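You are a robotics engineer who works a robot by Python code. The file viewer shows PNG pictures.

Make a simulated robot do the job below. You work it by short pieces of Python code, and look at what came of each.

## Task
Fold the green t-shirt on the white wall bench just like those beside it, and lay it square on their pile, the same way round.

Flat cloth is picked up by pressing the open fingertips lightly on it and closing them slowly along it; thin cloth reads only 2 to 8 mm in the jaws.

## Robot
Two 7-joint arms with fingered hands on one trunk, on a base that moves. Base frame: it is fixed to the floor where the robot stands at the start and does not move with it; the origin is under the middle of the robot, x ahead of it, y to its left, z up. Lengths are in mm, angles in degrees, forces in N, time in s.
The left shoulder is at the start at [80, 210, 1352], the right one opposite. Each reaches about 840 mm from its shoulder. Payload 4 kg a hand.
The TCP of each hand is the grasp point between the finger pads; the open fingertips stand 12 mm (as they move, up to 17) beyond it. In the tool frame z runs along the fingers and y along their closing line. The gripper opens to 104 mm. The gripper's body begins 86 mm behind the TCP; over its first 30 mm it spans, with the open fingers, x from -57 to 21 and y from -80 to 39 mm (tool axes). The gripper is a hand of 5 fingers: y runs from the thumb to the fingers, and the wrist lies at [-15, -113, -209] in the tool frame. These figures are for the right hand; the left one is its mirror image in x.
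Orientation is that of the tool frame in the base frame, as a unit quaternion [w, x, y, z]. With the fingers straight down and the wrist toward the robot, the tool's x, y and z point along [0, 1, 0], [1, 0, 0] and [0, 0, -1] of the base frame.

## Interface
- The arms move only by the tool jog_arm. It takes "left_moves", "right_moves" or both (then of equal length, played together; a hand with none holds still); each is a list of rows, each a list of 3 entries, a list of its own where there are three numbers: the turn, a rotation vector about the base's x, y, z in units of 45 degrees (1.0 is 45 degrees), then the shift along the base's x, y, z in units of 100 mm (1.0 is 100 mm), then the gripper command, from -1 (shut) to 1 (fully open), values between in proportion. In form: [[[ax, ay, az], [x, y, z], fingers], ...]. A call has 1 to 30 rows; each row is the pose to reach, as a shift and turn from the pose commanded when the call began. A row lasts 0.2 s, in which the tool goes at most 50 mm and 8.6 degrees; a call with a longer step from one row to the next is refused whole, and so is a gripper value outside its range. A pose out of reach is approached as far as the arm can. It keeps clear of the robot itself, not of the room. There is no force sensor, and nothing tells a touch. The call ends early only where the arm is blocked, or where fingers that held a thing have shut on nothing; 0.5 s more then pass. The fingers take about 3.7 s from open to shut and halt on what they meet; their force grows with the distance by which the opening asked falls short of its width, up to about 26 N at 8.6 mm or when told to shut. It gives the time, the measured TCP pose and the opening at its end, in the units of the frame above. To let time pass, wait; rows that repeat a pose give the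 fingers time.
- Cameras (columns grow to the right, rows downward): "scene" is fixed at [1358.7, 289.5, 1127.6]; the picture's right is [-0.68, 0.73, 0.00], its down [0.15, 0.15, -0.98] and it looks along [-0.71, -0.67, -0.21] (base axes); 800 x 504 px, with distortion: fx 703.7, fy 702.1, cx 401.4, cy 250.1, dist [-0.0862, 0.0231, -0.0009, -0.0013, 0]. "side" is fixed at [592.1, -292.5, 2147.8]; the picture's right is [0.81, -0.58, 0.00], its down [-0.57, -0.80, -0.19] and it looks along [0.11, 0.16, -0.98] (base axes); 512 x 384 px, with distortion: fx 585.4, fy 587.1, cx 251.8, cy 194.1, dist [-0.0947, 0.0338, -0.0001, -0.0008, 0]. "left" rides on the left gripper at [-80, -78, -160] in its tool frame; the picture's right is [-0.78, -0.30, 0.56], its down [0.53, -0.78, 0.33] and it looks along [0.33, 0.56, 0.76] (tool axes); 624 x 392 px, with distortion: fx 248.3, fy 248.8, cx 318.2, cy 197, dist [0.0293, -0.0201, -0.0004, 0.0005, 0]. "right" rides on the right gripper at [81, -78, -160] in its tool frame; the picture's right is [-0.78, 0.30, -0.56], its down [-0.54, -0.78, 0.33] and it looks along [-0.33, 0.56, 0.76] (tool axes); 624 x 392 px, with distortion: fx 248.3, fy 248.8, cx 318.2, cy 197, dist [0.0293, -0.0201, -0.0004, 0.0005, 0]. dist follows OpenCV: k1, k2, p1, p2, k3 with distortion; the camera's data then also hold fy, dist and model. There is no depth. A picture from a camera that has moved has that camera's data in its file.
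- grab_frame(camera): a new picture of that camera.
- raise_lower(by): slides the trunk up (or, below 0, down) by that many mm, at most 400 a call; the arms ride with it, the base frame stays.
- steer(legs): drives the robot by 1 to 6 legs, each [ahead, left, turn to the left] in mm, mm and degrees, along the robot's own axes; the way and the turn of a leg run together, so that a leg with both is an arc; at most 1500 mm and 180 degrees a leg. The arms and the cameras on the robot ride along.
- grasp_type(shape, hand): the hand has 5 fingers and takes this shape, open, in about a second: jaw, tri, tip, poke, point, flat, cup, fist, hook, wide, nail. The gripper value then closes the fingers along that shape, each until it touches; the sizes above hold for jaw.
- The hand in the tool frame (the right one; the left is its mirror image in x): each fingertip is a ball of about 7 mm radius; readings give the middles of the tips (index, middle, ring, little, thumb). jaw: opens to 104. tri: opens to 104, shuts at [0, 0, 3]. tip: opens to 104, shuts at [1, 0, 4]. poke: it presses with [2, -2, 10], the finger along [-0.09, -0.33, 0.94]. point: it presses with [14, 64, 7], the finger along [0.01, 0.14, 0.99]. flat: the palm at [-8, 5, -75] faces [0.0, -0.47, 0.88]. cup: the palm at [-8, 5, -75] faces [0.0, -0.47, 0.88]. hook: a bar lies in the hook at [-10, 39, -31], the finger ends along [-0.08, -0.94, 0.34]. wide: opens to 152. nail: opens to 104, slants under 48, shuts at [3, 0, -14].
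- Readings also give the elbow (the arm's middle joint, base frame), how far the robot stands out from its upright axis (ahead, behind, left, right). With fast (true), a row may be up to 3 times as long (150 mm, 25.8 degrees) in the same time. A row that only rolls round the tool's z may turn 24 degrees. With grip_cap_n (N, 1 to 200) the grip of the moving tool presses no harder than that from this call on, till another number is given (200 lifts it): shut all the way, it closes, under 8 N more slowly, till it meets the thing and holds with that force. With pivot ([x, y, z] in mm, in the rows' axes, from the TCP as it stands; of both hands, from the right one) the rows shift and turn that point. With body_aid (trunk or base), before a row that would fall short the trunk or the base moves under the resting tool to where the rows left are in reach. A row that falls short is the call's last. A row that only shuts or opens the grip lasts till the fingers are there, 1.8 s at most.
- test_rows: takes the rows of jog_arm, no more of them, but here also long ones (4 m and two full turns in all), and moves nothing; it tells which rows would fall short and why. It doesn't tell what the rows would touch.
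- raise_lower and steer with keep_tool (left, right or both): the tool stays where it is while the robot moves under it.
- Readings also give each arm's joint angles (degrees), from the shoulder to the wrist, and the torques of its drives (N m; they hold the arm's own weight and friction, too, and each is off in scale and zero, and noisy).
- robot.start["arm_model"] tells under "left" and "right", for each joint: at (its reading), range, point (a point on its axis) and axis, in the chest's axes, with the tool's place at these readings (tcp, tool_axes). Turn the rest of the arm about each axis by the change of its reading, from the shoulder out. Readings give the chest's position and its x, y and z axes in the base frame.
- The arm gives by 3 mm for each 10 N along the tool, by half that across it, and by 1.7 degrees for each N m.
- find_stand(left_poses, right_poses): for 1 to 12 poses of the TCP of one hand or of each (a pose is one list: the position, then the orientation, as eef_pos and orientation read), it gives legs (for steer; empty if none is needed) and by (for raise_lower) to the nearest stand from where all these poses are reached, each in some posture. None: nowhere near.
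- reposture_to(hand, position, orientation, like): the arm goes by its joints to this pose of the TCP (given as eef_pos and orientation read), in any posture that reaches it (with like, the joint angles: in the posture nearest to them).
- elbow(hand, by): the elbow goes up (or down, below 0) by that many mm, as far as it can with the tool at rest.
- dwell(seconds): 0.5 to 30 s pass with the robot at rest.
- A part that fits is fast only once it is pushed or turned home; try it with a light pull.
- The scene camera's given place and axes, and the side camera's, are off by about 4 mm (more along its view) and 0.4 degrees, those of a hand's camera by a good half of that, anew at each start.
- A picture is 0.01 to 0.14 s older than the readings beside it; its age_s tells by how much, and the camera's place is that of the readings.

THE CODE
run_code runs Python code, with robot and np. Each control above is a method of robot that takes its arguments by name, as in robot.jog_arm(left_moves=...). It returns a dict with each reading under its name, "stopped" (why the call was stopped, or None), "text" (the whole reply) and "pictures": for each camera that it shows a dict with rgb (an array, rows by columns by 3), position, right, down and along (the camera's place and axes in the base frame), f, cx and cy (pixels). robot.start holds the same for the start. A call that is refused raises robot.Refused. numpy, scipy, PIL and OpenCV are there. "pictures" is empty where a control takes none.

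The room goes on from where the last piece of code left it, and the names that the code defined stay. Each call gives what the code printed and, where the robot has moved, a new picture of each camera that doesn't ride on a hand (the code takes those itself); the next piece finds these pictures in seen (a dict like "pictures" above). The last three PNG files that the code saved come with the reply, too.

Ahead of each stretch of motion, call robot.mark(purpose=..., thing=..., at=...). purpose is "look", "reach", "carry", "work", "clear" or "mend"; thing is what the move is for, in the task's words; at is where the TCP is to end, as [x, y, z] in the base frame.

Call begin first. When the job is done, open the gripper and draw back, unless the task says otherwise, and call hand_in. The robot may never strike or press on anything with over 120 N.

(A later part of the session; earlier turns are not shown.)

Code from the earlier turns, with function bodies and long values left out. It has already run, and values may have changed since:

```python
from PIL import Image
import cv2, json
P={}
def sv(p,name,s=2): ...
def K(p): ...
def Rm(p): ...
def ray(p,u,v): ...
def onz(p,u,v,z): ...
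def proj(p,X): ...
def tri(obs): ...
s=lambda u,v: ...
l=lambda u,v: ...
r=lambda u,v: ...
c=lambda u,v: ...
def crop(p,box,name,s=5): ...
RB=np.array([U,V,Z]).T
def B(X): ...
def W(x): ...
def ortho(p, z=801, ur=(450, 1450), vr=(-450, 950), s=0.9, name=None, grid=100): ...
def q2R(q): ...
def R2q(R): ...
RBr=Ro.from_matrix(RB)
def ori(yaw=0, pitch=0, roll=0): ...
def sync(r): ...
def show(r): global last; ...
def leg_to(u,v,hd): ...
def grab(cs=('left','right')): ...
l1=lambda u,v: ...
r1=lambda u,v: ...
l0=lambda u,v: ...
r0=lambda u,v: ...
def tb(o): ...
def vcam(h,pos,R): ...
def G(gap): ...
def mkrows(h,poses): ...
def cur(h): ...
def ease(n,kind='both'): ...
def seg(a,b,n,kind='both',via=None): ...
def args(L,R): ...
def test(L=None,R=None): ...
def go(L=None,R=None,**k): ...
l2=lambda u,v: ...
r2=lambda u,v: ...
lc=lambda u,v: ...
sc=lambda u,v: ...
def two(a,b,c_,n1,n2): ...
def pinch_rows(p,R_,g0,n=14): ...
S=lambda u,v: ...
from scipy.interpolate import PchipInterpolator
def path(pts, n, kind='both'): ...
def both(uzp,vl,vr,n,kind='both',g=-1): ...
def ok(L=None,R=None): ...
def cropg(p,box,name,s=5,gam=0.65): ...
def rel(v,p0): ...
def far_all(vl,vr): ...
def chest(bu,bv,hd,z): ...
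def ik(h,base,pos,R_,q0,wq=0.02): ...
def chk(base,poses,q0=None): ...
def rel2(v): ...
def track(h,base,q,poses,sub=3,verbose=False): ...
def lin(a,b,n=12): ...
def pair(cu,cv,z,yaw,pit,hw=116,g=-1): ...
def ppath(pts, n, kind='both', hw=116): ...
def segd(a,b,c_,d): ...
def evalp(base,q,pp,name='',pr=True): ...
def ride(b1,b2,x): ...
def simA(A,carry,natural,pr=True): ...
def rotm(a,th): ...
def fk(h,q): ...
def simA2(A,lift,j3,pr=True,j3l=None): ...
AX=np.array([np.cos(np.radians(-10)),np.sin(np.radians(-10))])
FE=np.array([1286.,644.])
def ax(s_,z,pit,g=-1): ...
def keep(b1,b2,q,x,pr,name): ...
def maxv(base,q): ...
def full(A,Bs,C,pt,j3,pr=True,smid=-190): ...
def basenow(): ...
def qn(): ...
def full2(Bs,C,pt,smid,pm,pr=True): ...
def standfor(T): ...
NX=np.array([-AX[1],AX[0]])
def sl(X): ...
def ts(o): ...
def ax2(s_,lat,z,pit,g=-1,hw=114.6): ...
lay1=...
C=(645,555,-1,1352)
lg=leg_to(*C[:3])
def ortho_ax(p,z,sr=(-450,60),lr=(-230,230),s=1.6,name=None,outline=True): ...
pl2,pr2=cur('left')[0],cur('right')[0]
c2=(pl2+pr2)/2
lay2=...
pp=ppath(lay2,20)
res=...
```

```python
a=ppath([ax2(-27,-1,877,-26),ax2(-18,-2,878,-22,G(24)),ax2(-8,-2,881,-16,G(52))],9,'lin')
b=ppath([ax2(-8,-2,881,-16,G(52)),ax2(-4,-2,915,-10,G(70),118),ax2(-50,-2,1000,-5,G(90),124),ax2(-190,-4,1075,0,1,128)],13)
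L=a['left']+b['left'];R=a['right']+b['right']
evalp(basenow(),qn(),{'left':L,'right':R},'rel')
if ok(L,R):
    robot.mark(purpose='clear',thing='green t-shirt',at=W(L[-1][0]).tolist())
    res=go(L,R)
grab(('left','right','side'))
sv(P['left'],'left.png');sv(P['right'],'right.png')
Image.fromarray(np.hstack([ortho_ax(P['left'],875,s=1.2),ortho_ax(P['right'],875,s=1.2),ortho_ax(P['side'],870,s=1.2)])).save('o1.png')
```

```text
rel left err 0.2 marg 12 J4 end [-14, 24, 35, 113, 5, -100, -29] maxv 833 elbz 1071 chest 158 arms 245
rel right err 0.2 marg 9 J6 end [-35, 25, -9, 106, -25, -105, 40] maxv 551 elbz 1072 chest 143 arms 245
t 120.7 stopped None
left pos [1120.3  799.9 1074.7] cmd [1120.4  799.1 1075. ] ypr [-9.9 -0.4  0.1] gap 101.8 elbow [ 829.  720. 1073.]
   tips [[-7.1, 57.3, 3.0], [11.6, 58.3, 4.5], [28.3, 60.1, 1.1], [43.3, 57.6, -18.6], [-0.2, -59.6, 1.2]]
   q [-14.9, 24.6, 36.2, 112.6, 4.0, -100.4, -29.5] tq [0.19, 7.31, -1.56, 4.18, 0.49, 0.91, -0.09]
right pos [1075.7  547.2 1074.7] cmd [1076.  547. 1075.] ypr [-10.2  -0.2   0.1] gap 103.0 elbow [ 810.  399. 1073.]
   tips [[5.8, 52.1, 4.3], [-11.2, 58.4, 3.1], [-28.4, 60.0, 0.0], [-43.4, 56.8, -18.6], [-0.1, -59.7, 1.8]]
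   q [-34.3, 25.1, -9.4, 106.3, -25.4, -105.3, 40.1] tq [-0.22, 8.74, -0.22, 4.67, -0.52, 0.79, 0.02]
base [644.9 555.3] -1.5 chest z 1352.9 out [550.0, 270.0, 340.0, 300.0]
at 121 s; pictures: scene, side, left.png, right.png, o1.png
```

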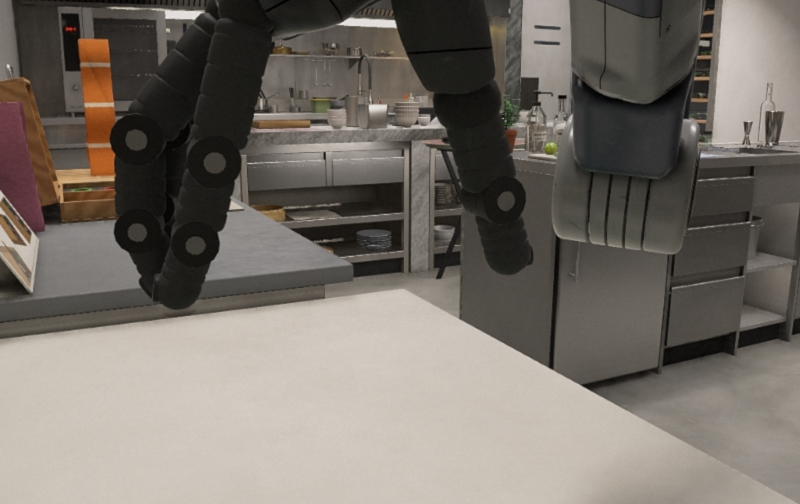

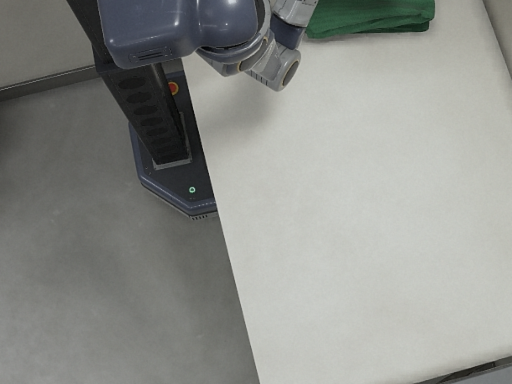

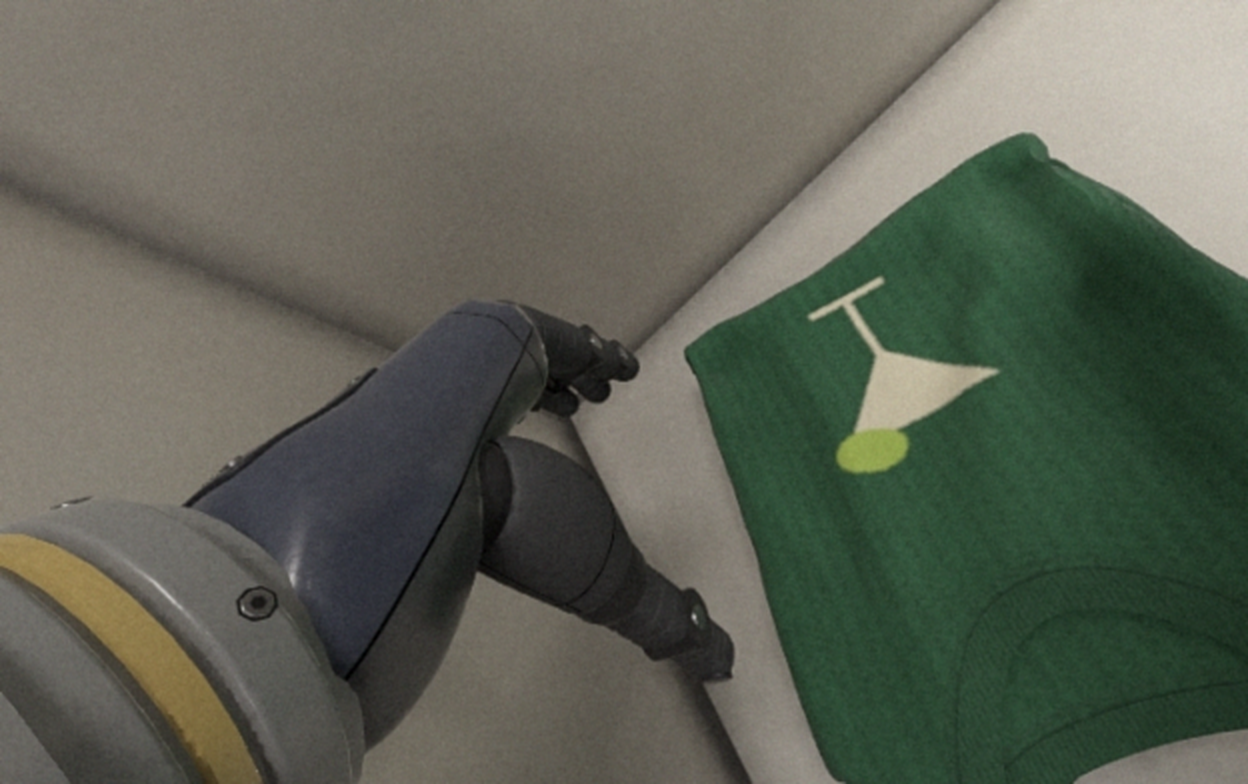

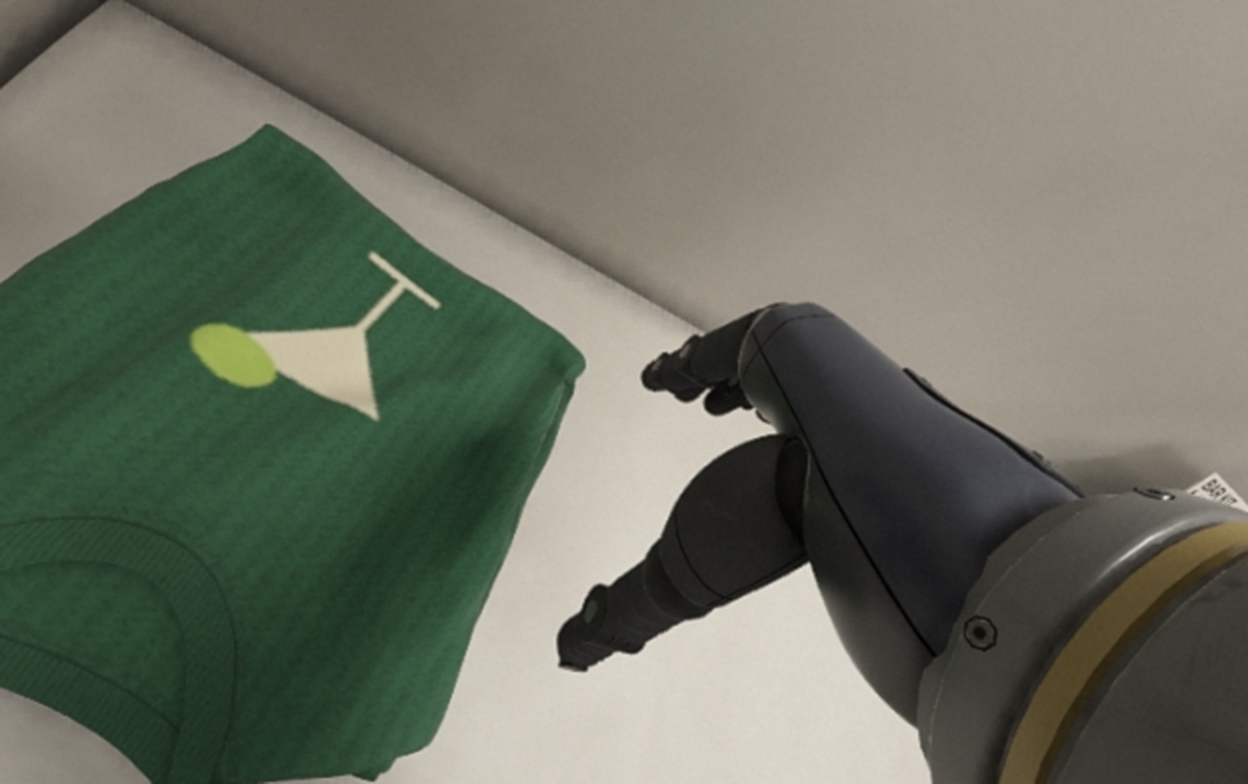

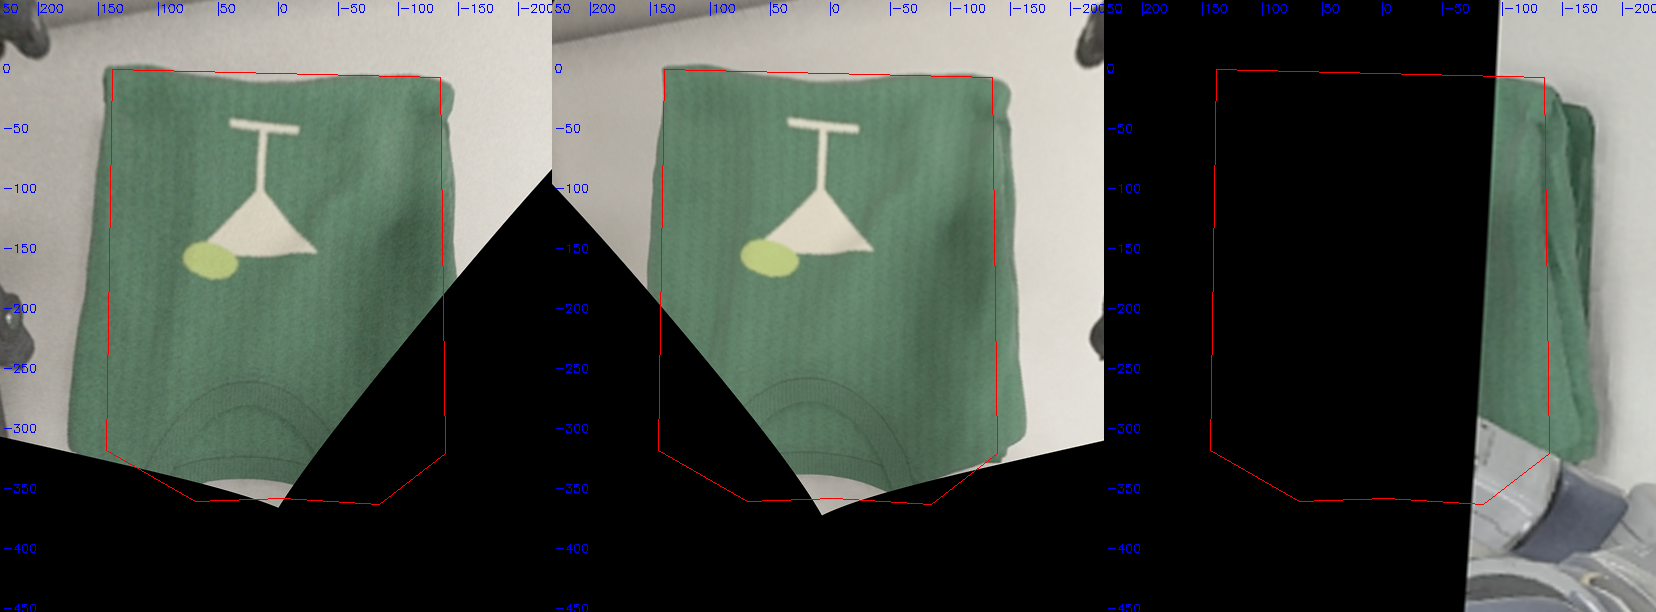

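```python
def avg(cn,n=6):
    ps=[robot.grab_frame(camera=cn)['pictures'][cn] for _ in range(n)]
    p=dict(ps[-1]);p['rgb']=np.mean([x['rgb'] for x in ps],0).round().astype(np.uint8);return p
for cn in('left','right','side'):P[cn]=avg(cn)
PA=dict(P)
cropg(P['side'],(270,0,450,60),'c1.png',8,0.5)
cropg(P['right'],(0,50,310,392),'c2.png',4,0.5)
cropg(P['left'],(330,50,624,392),'c3.png',4,0.5)
print('foot',ts([l(846,299),r(405,281)]),'apex',ts([l(881,352),r(361,331)]),'corner',ts([l(1000,371),r(378,420)]),'lime',ts([l(872,451),r(233,355)]))
print('far left',ts([l(686,350),r(268,124)]),'far right',ts([l(1035,135),r(585,368)]),ts([r(585,368),S(434,8)]),'hem right',ts([r(432,742),S(318,38)]))
```

```text
foot ([-32.4, 7.2, 854.6], [0.6, 0.6]) apex ([-83.9, 9.9, 843.7], [0.1, 0.1]) corner ([-145.1, -37.2, 861.5], [1.3, 1.3]) lime ([-150.4, 55.1, 855.3], [1.3, 1.3])
far left ([12.0, 143.8, 862.8], [0.7, 0.7]) far right ([-6.8, -156.8, 859.1], [0.1, 0.1]) ([-29.0, -142.3, 905.3], [8.5, 8.5]) hem right ([-298.7, -172.6, 855.2], [4.5, 4.5])
at 121 s; pictures: c1.png, c2.png, c3.png
```

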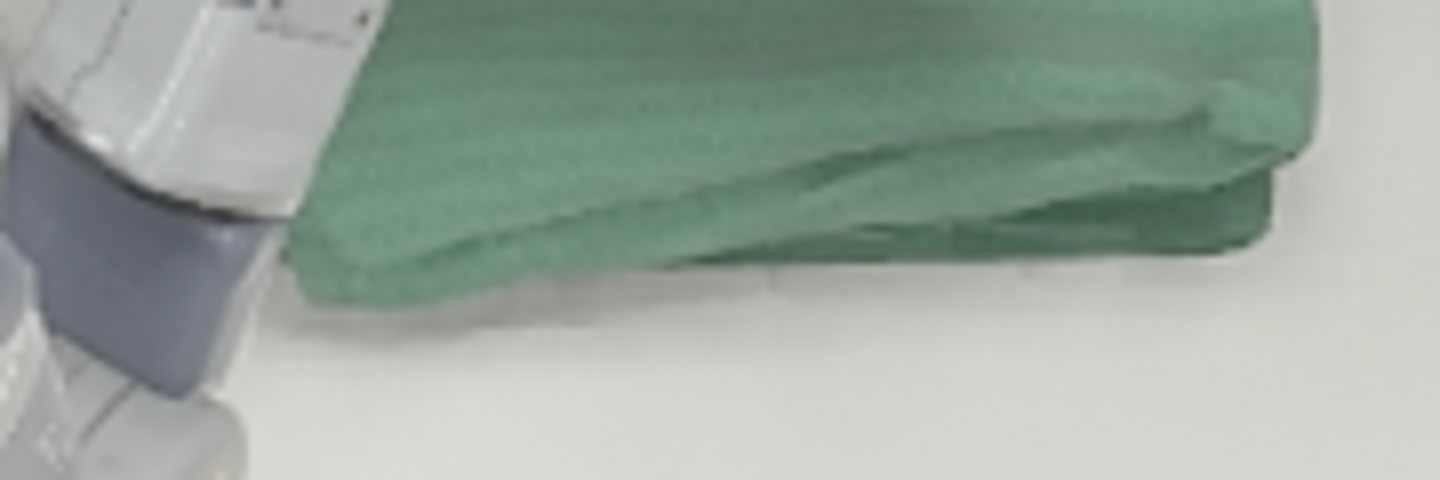

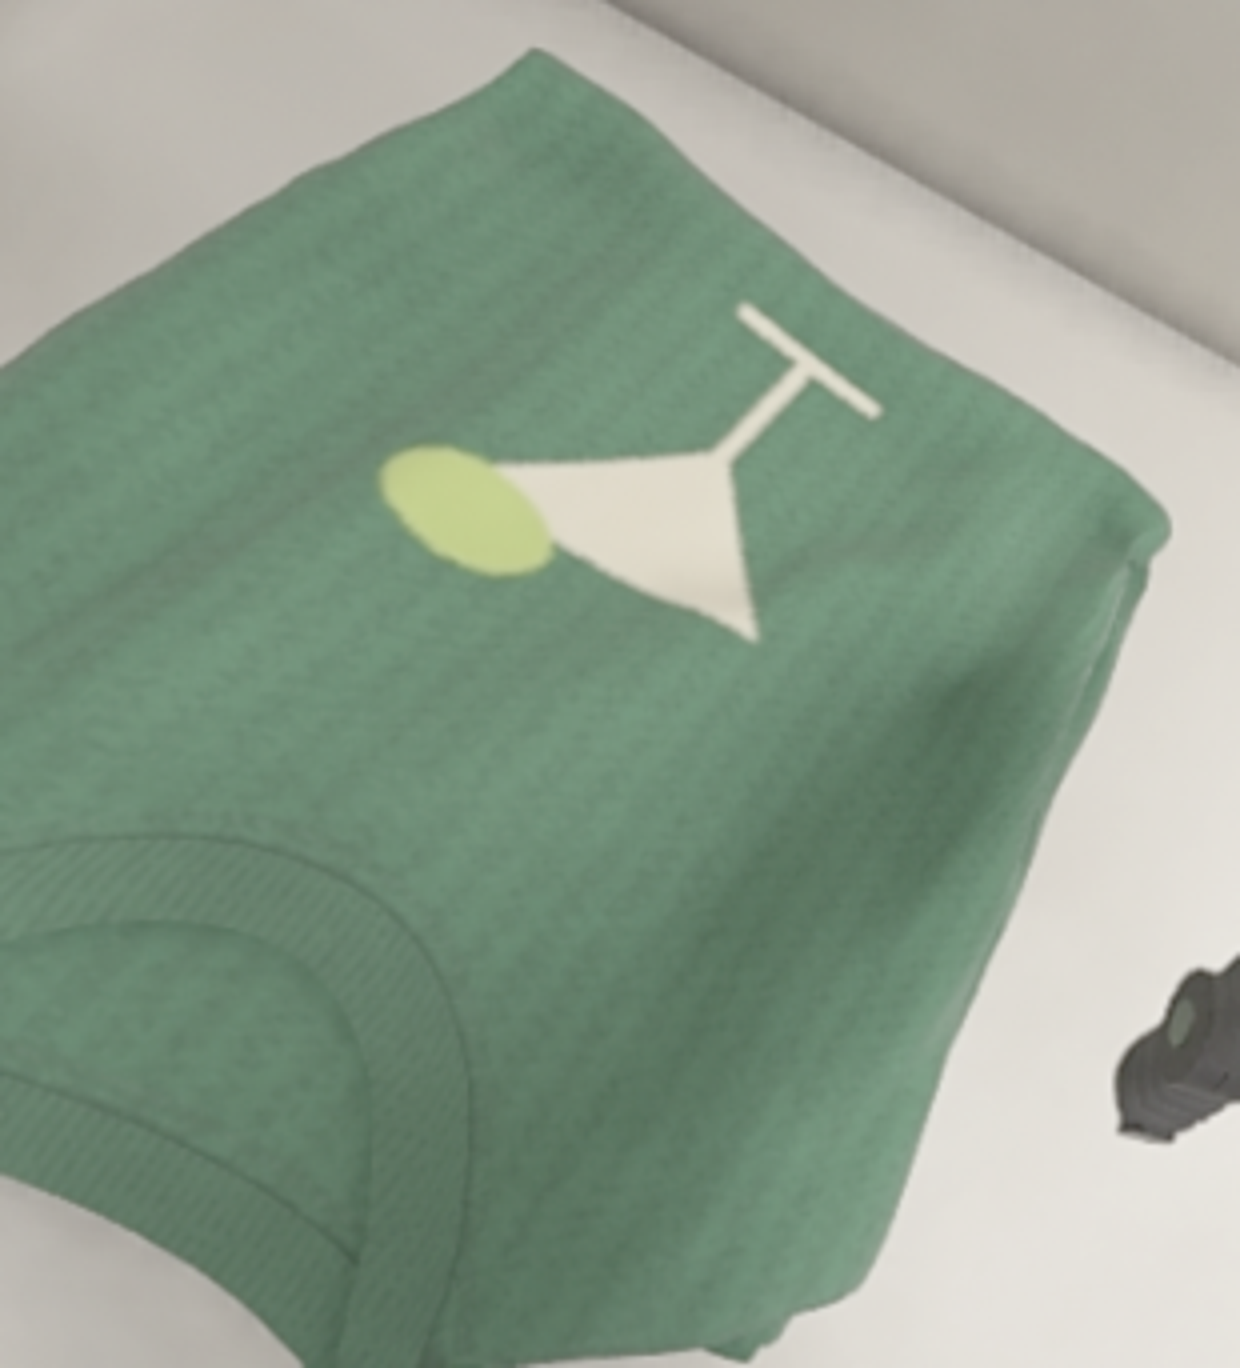

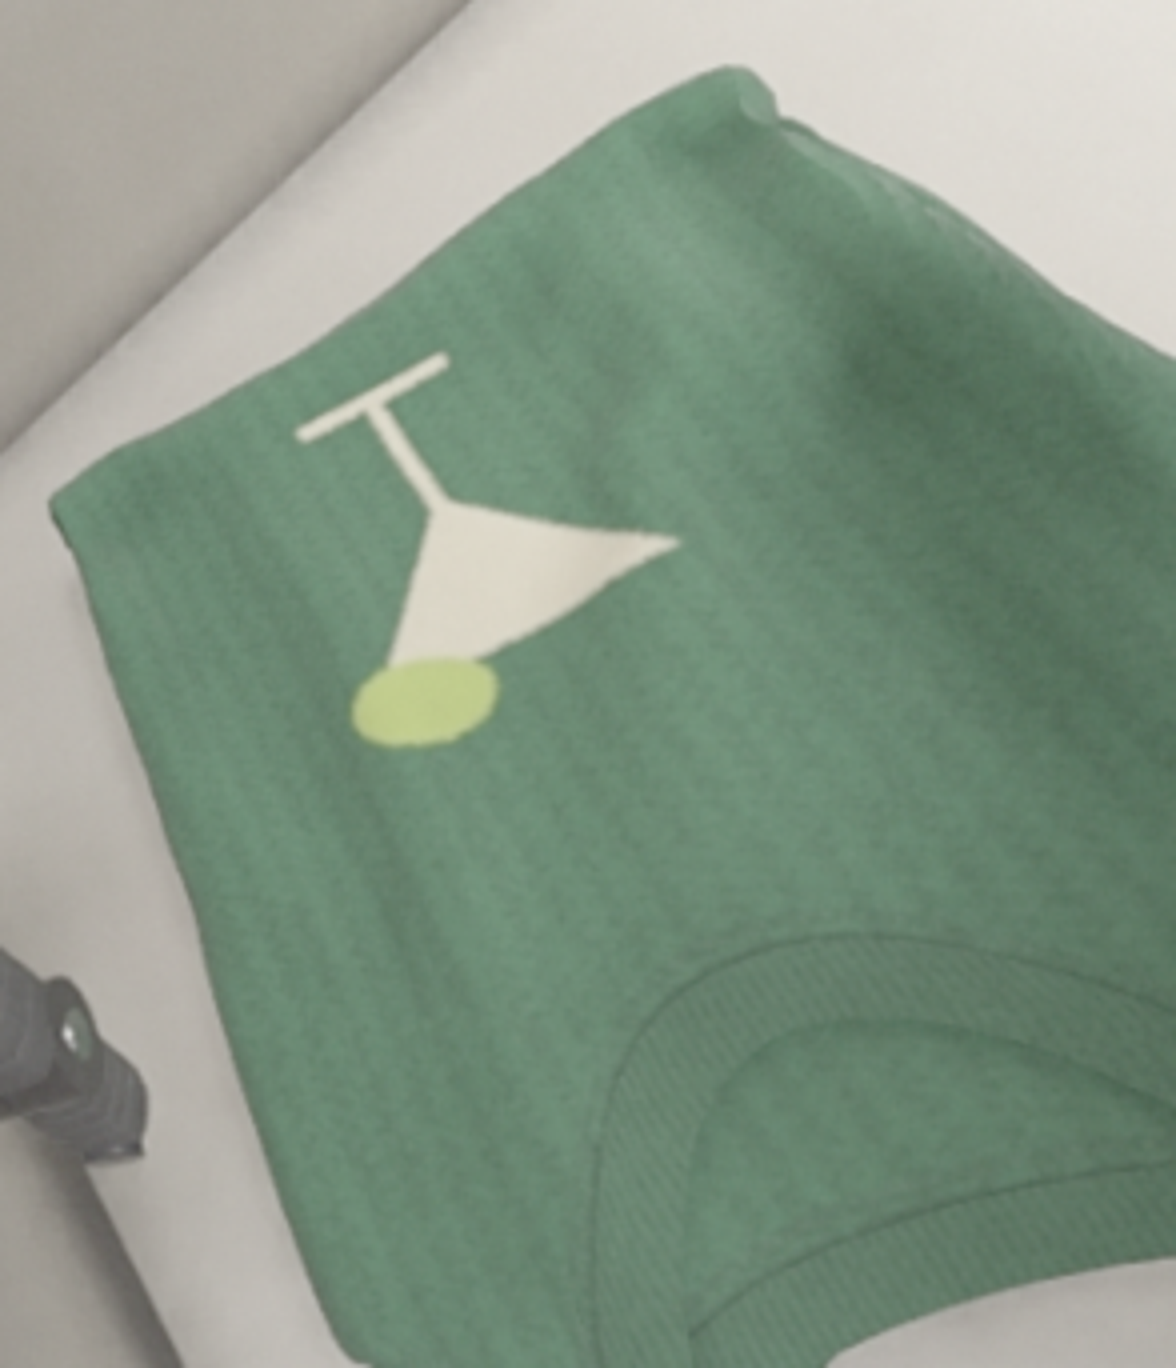

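```python
def hp(s_,lat,z,yaw,pit,roll,g=1.0):
    p=FE+AX*s_+NX*lat;return [p[0],p[1],z,yaw,pit,roll,g]
def path7(pts,n,kind='both'):
    pts=np.array(pts,float);d=np.r_[0,np.cumsum(np.linalg.norm(np.diff(pts[:,:3],axis=0),axis=1)+1e-6)]
    f=PchipInterpolator(d/d[-1],pts);o=[]
    for t in ease(n,kind):
        x=f(min(t,1));o.append((x[:3],ori(x[3],x[4],x[5]),float(np.clip(x[6],-1,1))))
    return o
print('wrist offset, roll +15',(RBr.inv()*ori(0,0,15)).apply([15,-113,-209]).round())
SP=-238
L=path7([hp(-190,124,1075,-10,0,0),hp(-225,185,960,-9,0,11),hp(SP,199,900,-9,0,14),hp(SP,199,856,-9,0,14)],11)
R=path7([hp(-190,-132,1075,-10,0,0),hp(-225,-186,960,-11,0,-11),hp(SP,-198,900,-11,0,-14),hp(SP,-198,854,-11,0,-14)],11)
q,_=evalp(basenow(),qn(),{'left':L,'right':R},'to sides')
L2=path7([hp(SP,199,856,-9,0,14),hp(SP,165,860,-8,0,14),hp(SP,140,868,-7,0,14)],8)
R2=path7([hp(SP,-198,854,-11,0,-14),hp(SP,-165,860,-12,0,-14),hp(SP,-142,868,-13,0,-14)],8)
evalp(basenow(),q,{'left':L2,'right':R2},'push')
box=np.array([[x,y,z] for x in(-24,58) for y in(-68,74) for z in(-129,11)])
print('left hand max v',max((p+(RBr.inv()*R_).apply(box))[:,1].max() for p,R_,g in L).round())
print(ok(L+L2,R+R2))
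```

```text
wrist offset, roll +15 [-113.  -40.  206.]
to sides left err 0.0 marg 16 J6 end [-17, -6, 38, 92, 12, -49, -36] maxv 870 elbz 1052 chest 178 arms 253
to sides right err 0.0 marg 10 J6 end [-35, 0, -13, 88, -38, -79, 58] maxv 551 elbz 1052 chest 123 arms 253
push left err 0.2 marg 48 J4 end [-21, -11, 27, 98, -1, -50, -13] maxv 866 elbz 1056 chest 203 arms 192
push right err 0.2 marg 27 J6 end [-40, 11, -17, 80, -36, -87, 64] maxv 606 elbz 1052 chest 198 arms 192
left hand max v 950.0
True
at 121 s; pictures: scene, side
```

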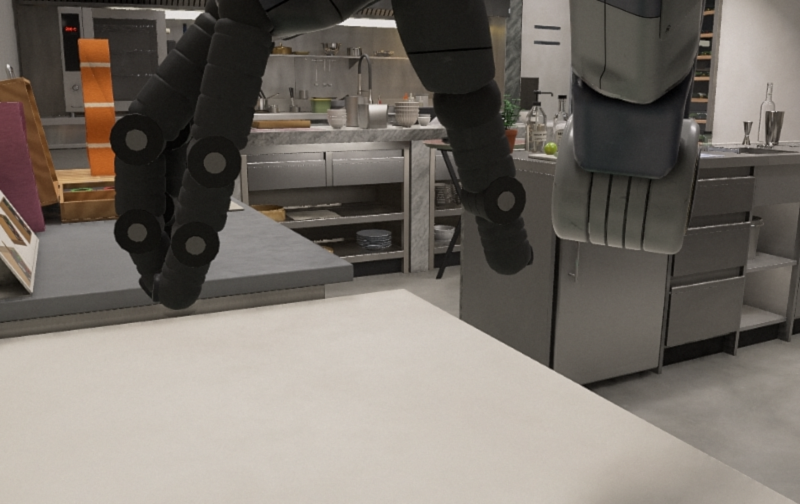

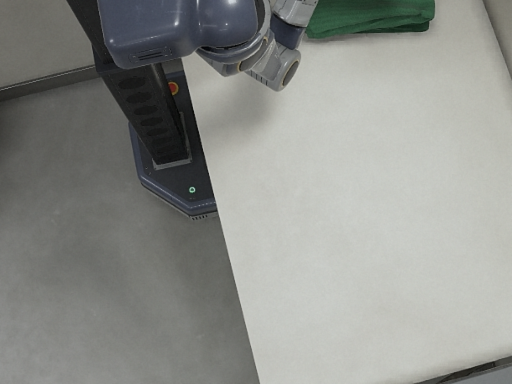

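```python
robot.mark(purpose='reach',thing='green t-shirt, its sides on the pile',at=W(L[-1][0]).tolist())
res=go(L,R)
for cn in('left','right','side'):P[cn]=avg(cn,3)
PB=dict(P)
cropg(P['left'],(0,0,624,392),'left.png',2,0.6);cropg(P['right'],(0,0,624,392),'right.png',2,0.6)
Image.fromarray(np.hstack([ortho_ax(P['left'],870,s=1.2),ortho_ax(P['right'],870,s=1.2),ortho_ax(P['side'],865,s=1.2)])).save('o1.png')
```

```text
t 124.1 stopped None
left pos [1085.8  881.4  855.4] cmd [1086.2  881.3  856. ] ypr [-9.  -0.1 13.8] gap 101.8 elbow [ 684.  762. 1055.]
   tips [[-7.1, 57.3, 3.0], [11.3, 58.5, 4.0], [28.3, 60.1, 1.1], [43.3, 57.6, -18.6], [-0.2, -59.6, 1.2]]
   q [-14.8, -4.6, 36.0, 91.4, 12.0, -49.5, -37.0] tq [-0.09, 3.54, -0.16, 6.6, 0.21, 0.93, -0.03]
right pos [1017.6  490.7  853.7] cmd [1017.2  490.3  854. ] ypr [-11.   -0.  -13.9] gap 103.0 elbow [ 704.  330. 1053.]
   tips [[5.8, 52.1, 4.3], [-11.2, 58.4, 3.1], [-28.4, 60.0, 0.0], [-43.4, 56.8, -18.6], [-0.1, -59.7, 1.8]]
   q [-34.1, 0.4, -13.6, 87.3, -38.4, -78.7, 57.3] tq [-0.15, 5.3, -0.24, 5.94, -0.87, 0.32, 0.09]
base [644.9 555.3] -1.5 chest z 1352.9 out [510.0, 270.0, 380.0, 300.0]
at 124 s; pictures: scene, side, left.png, right.png, o1.png
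```

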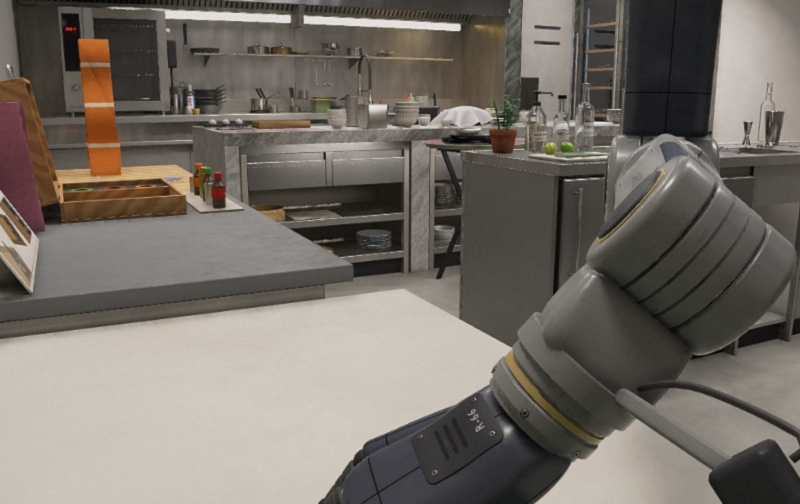

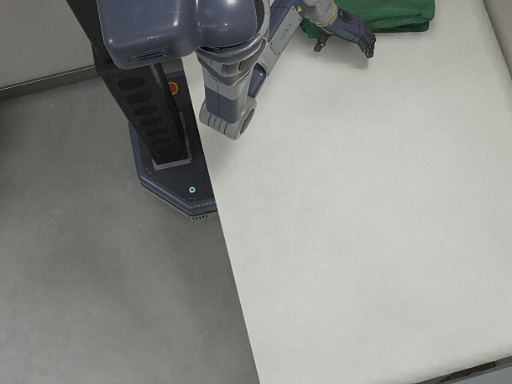

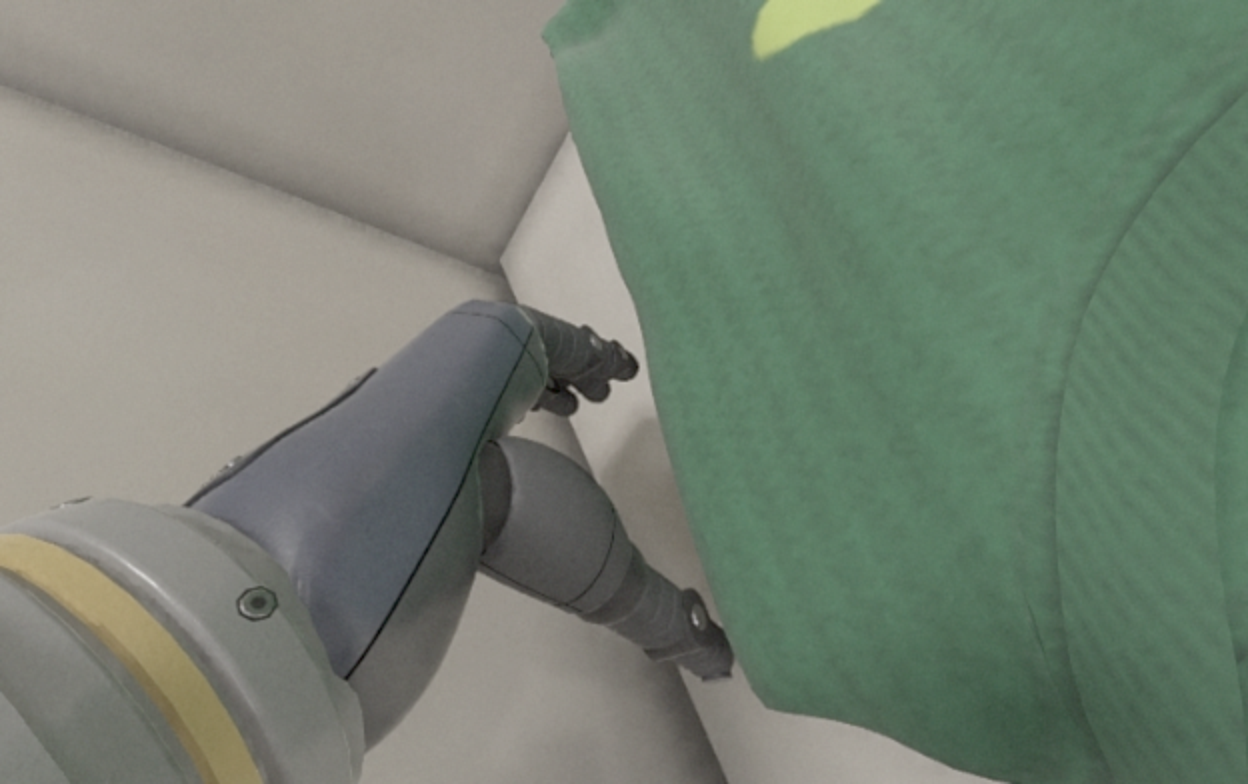

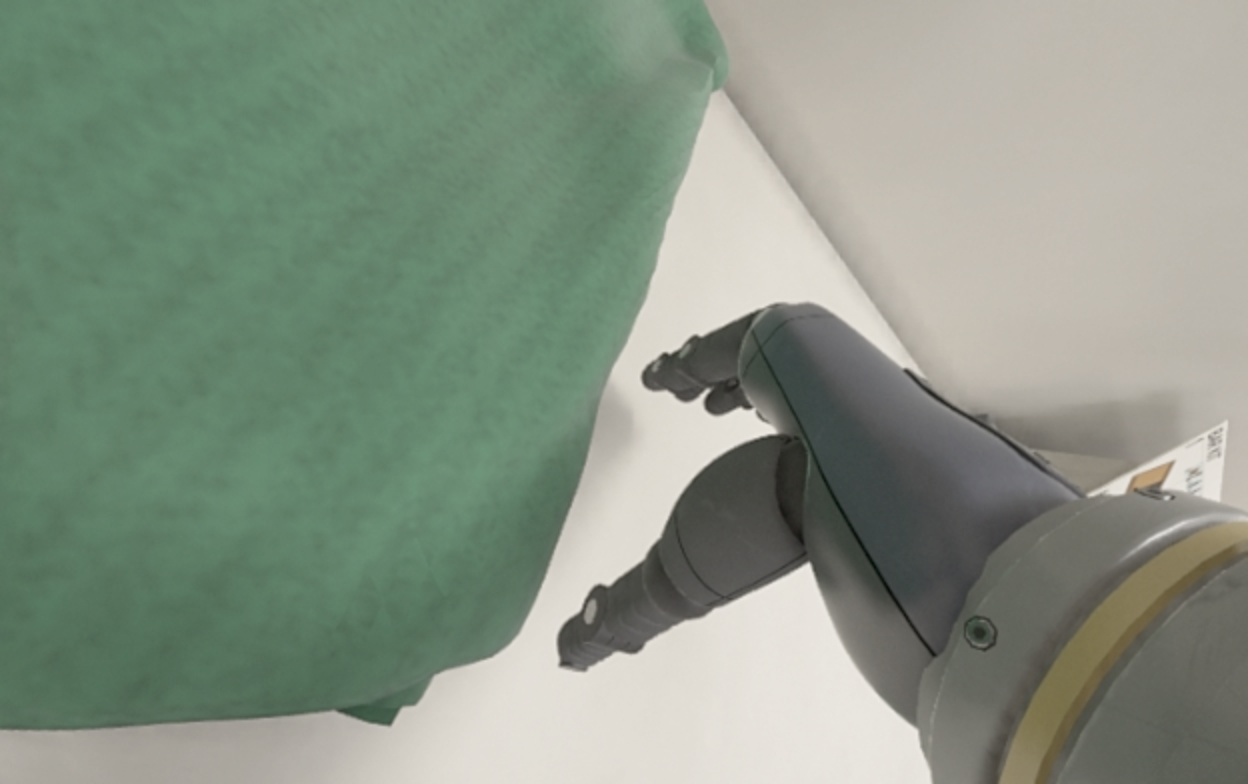

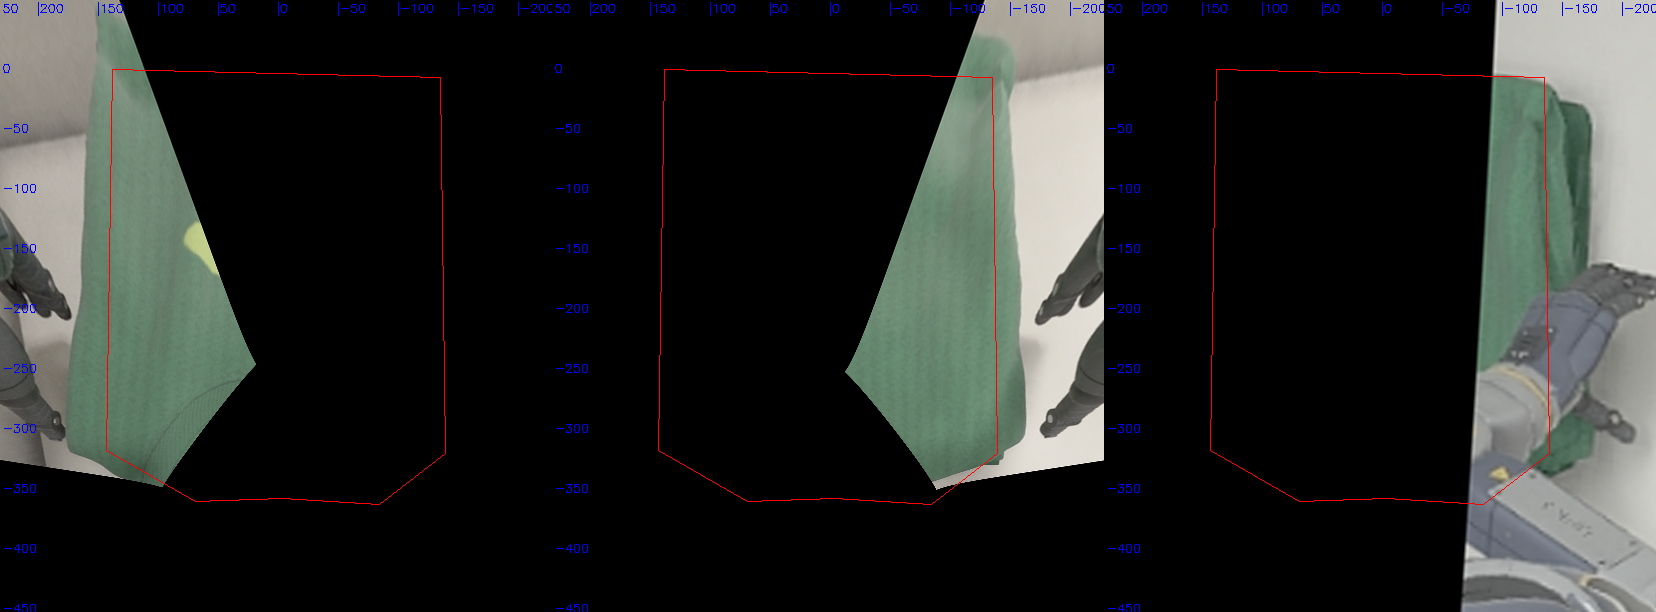

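```python
cv=lambda p,u,v:(p,(u+.5)/2-.5,(v+.5)/2-.5)
print('left shoulder',ts([cv(PA['left'],833,781),cv(PB['left'],768,708)]),'right',ts([cv(PA['right'],430,745),cv(PB['right'],505,650)]),'hem tip',ts([cv(PA['right'],375,780),cv(PB['right'],391,725)]),'lime',ts([cv(PA['left'],838,458),cv(PB['left'],757,45)]))
L2=path7([hp(SP,199,856,-9,0,14),hp(SP,165,860,-8,0,14),hp(SP,136,868,-7,0,14)],12)
R2=path7([hp(SP,-198,854,-11,0,-14),hp(SP,-165,860,-12,0,-14),hp(SP,-138,868,-13,0,-14)],12)
if ok(L2,R2):
    robot.mark(purpose='work',thing='green t-shirt, square its sides with the pile',at=W(L2[-1][0]).tolist())
    res=go(L2,R2)
for cn in('left','right','side'):P[cn]=avg(cn,3)
cropg(P['left'],(0,0,624,392),'left.png',2,0.6);cropg(P['right'],(0,0,624,392),'right.png',2,0.6)
Image.fromarray(np.hstack([ortho_ax(P['left'],875,s=1.2),ortho_ax(P['right'],875,s=1.2),ortho_ax(P['side'],870,s=1.2)])).save('o1.png')
```

```text
left shoulder ([-316.8, 178.4, 860.6], [0.2, 0.2]) right ([-304.9, -170.5, 856.9], [0.4, 0.4]) hem tip ([-327.6, -148.5, 857.5], [0.3, 0.3]) lime ([-153.1, 75.5, 881.4], [0.1, 0.1])
t 126.9 stopped None
left pos [1075.4  820.4  869.6] cmd [1075.2  819.3  868. ] ypr [-6.9 -0.3 14.1] gap 97.9 elbow [ 659.  778. 1060.]
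   tips [[-6.4, 57.5, 3.0], [11.3, 58.5, 4.0], [28.3, 60.1, 1.1], [43.3, 57.6, -18.6], [0.0, -61.4, 0.8]]
   q [-19.0, -9.7, 24.5, 98.2, -1.9, -50.8, -13.5] tq [-1.24, 1.92, -1.93, 5.3, 0.74, 0.46, 0.28]
right pos [1027.7  547.9  868.4] cmd [1027.7  549.4  868. ] ypr [-13.2   0.1 -13.9] gap 97.9 elbow [ 751.  363. 1055.]
   tips [[4.0, 57.7, 2.9], [-11.2, 58.4, 3.1], [-28.4, 60.0, 0.0], [-43.4, 56.8, -18.6], [-2.4, -60.1, 1.1]]
   q [-39.3, 11.4, -17.1, 79.1, -35.9, -87.2, 64.2] tq [-1.41, 7.51, -0.97, 5.74, -0.01, 1.13, 0.16]
base [644.8 555.3] -1.5 chest z 1353.0 out [500.0, 270.0, 310.0, 300.0]
at 127 s; pictures: scene, side, left.png, right.png, o1.png
```

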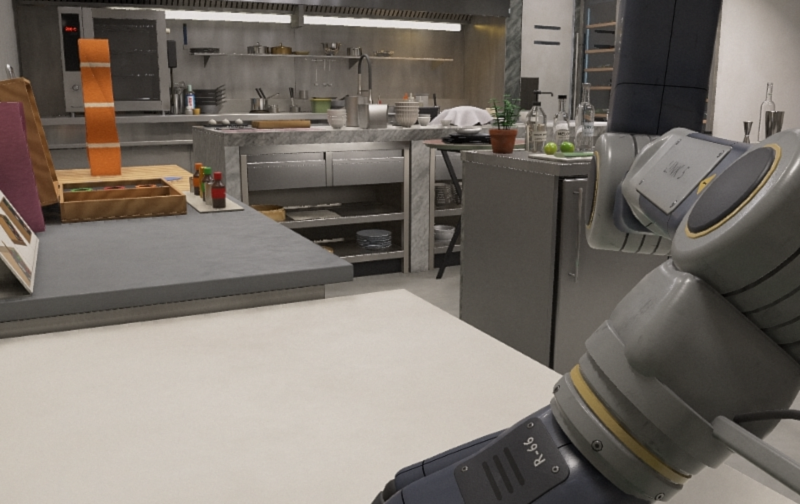

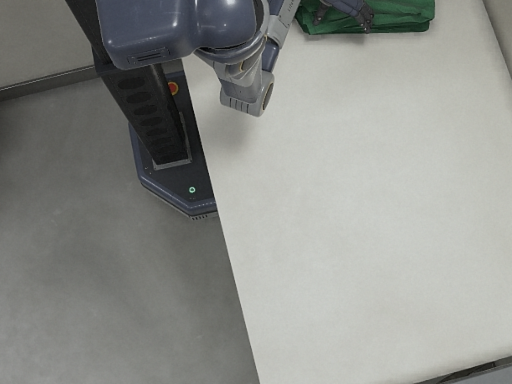

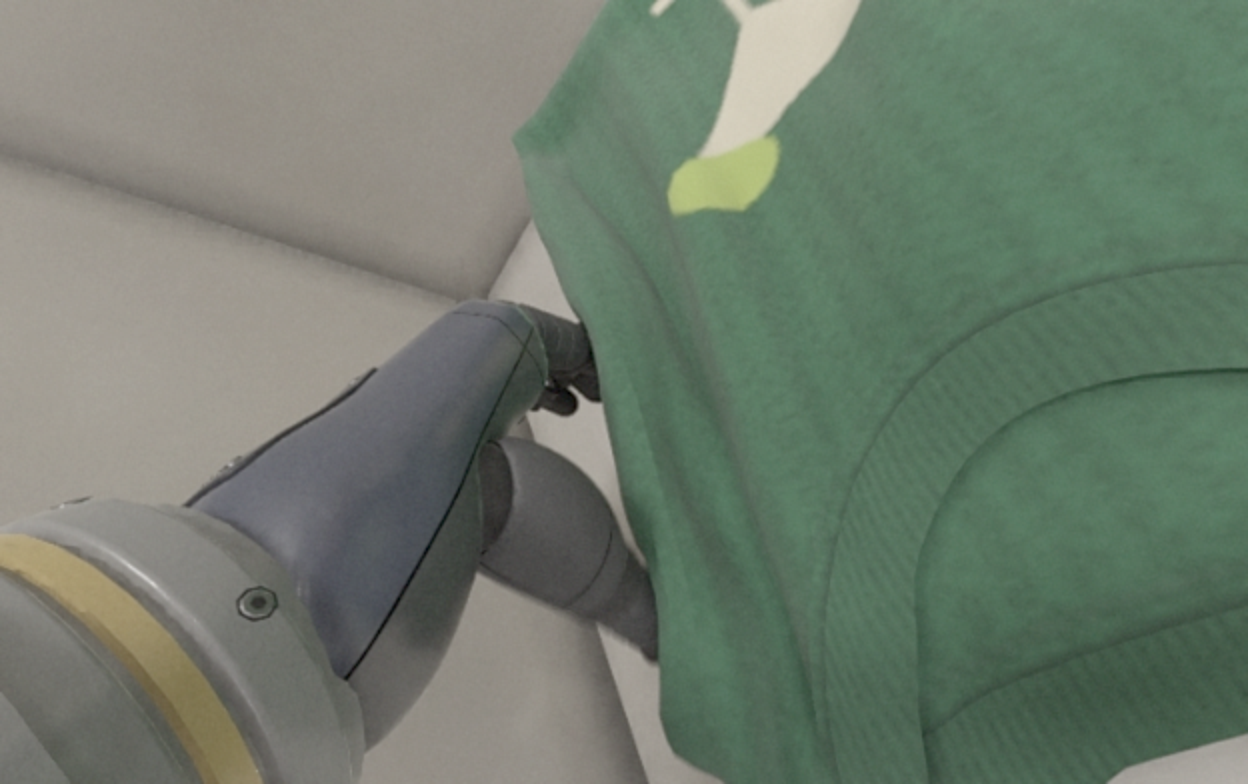

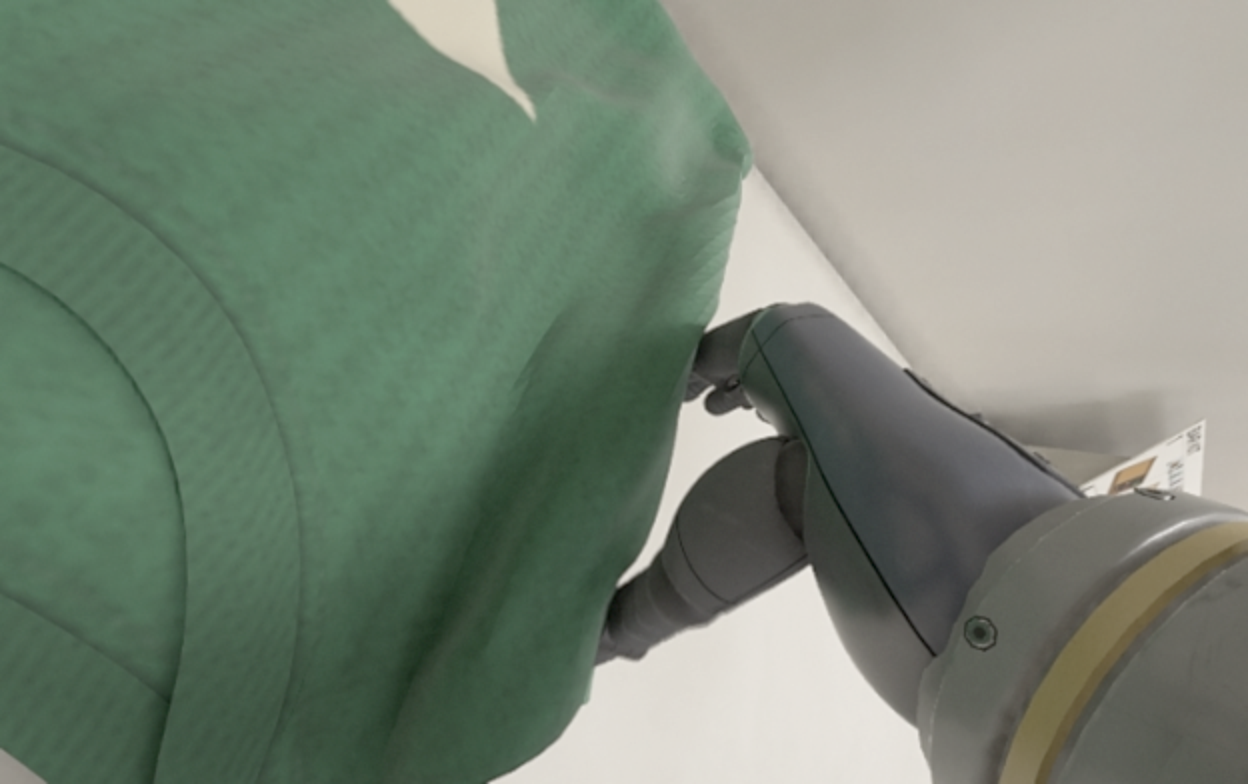

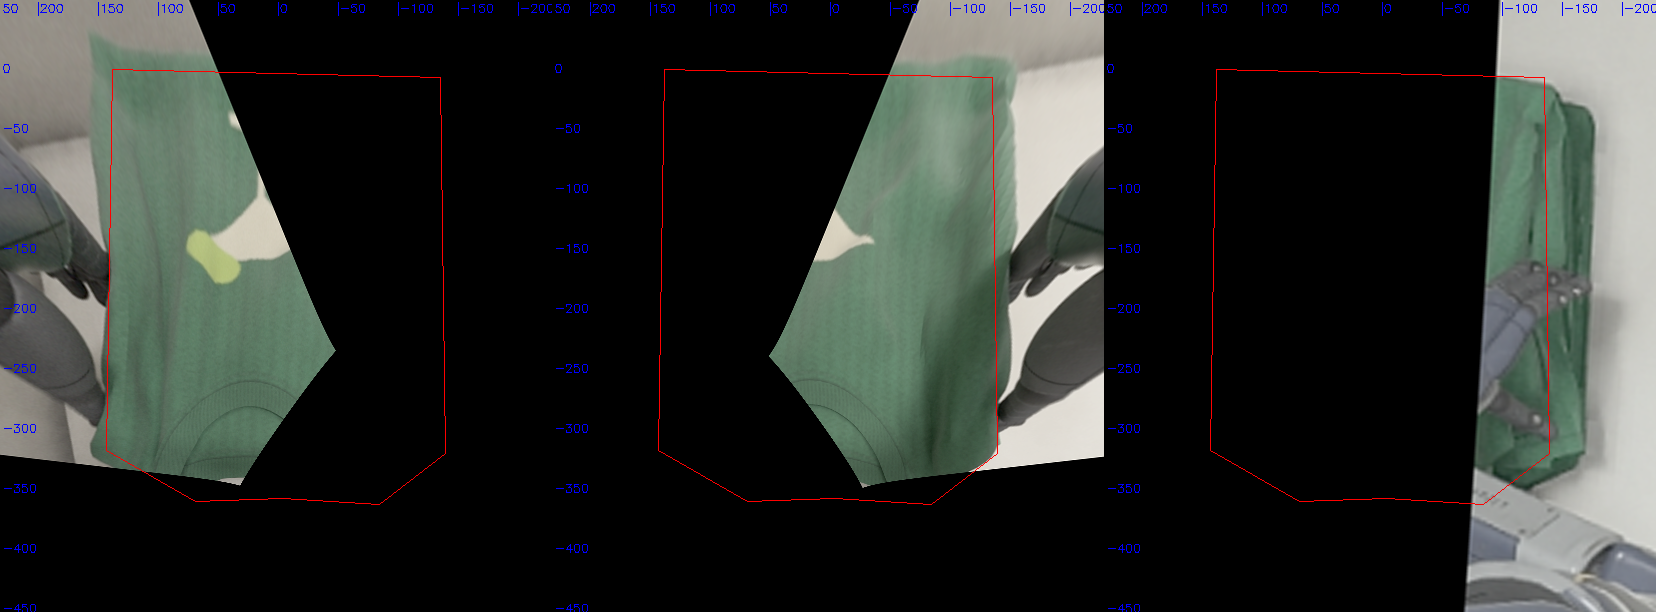

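```python
L=path7([hp(SP,136,868,-7,0,14),hp(SP,140,880,-7,0,14),hp(SP,165,905,-8,0,12),hp(-230,170,970,-9,0,7),hp(-215,124,1080,-10,0,0)],14)
R=path7([hp(SP,-138,868,-13,0,-14),hp(SP,-142,880,-13,0,-14),hp(SP,-167,905,-12,0,-12),hp(-230,-172,970,-11,0,-7),hp(-215,-132,1080,-10,0,0)],14)
evalp(basenow(),qn(),{'left':L,'right':R},'up')
if ok(L,R):
    robot.mark(purpose='clear',thing='green t-shirt',at=W(L[-1][0]).tolist())
    res=go(L,R)
PC=dict(P)
for cn in('left','right','side'):P[cn]=avg(cn,4)
PD=dict(P)
cropg(P['left'],(0,0,624,392),'left.png',2,0.6);cropg(P['right'],(0,0,624,392),'right.png',2,0.6)
Image.fromarray(np.hstack([ortho_ax(P['left'],875,s=1.2),ortho_ax(P['right'],875,s=1.2),ortho_ax(P['side'],870,s=1.2)])).save('o1.png')
```

```text
up left err 0.2 marg 11 J6 end [-12, 20, 35, 118, 8, -103, -29] maxv 862 elbz 1052 chest 183 arms 189
up right err 0.2 marg 6 J6 end [-36, 23, -12, 110, -27, -109, 42] maxv 607 elbz 1052 chest 109 arms 189
t 133.0 stopped None
left pos [1096.1  803.5 1079.7] cmd [1095.8  803.5 1080. ] ypr [-10.1   0.1   0.1] gap 101.8 elbow [ 814.  726. 1068.]
   tips [[-5.4, 59.1, 4.1], [11.3, 58.5, 4.0], [28.3, 60.1, 1.1], [43.3, 57.6, -18.6], [-0.3, -58.9, 2.4]]
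   q [-13.7, 21.4, 36.1, 117.7, 6.7, -103.0, -29.4] tq [0.14, 7.25, -1.79, 4.42, 0.41, 0.74, -0.03]
right pos [1051.5  551.8 1080.1] cmd [1051.3  551.3 1080. ] ypr [-10.2   0.1   0.1] gap 102.4 elbow [ 804.  397. 1071.]
   tips [[5.3, 58.6, 3.5], [-11.2, 58.4, 3.1], [-28.4, 60.0, 0.0], [-43.4, 56.8, -18.6], [0.6, -59.1, 1.9]]
   q [-35.3, 23.7, -12.5, 110.0, -26.8, -108.8, 42.4] tq [-0.68, 7.96, -0.18, 4.8, -0.55, 0.66, 0.05]
base [644.9 555.3] -1.5 chest z 1353.0 out [530.0, 270.0, 340.0, 300.0]
at 133 s; pictures: scene, side, left.png, right.png, o1.png
```

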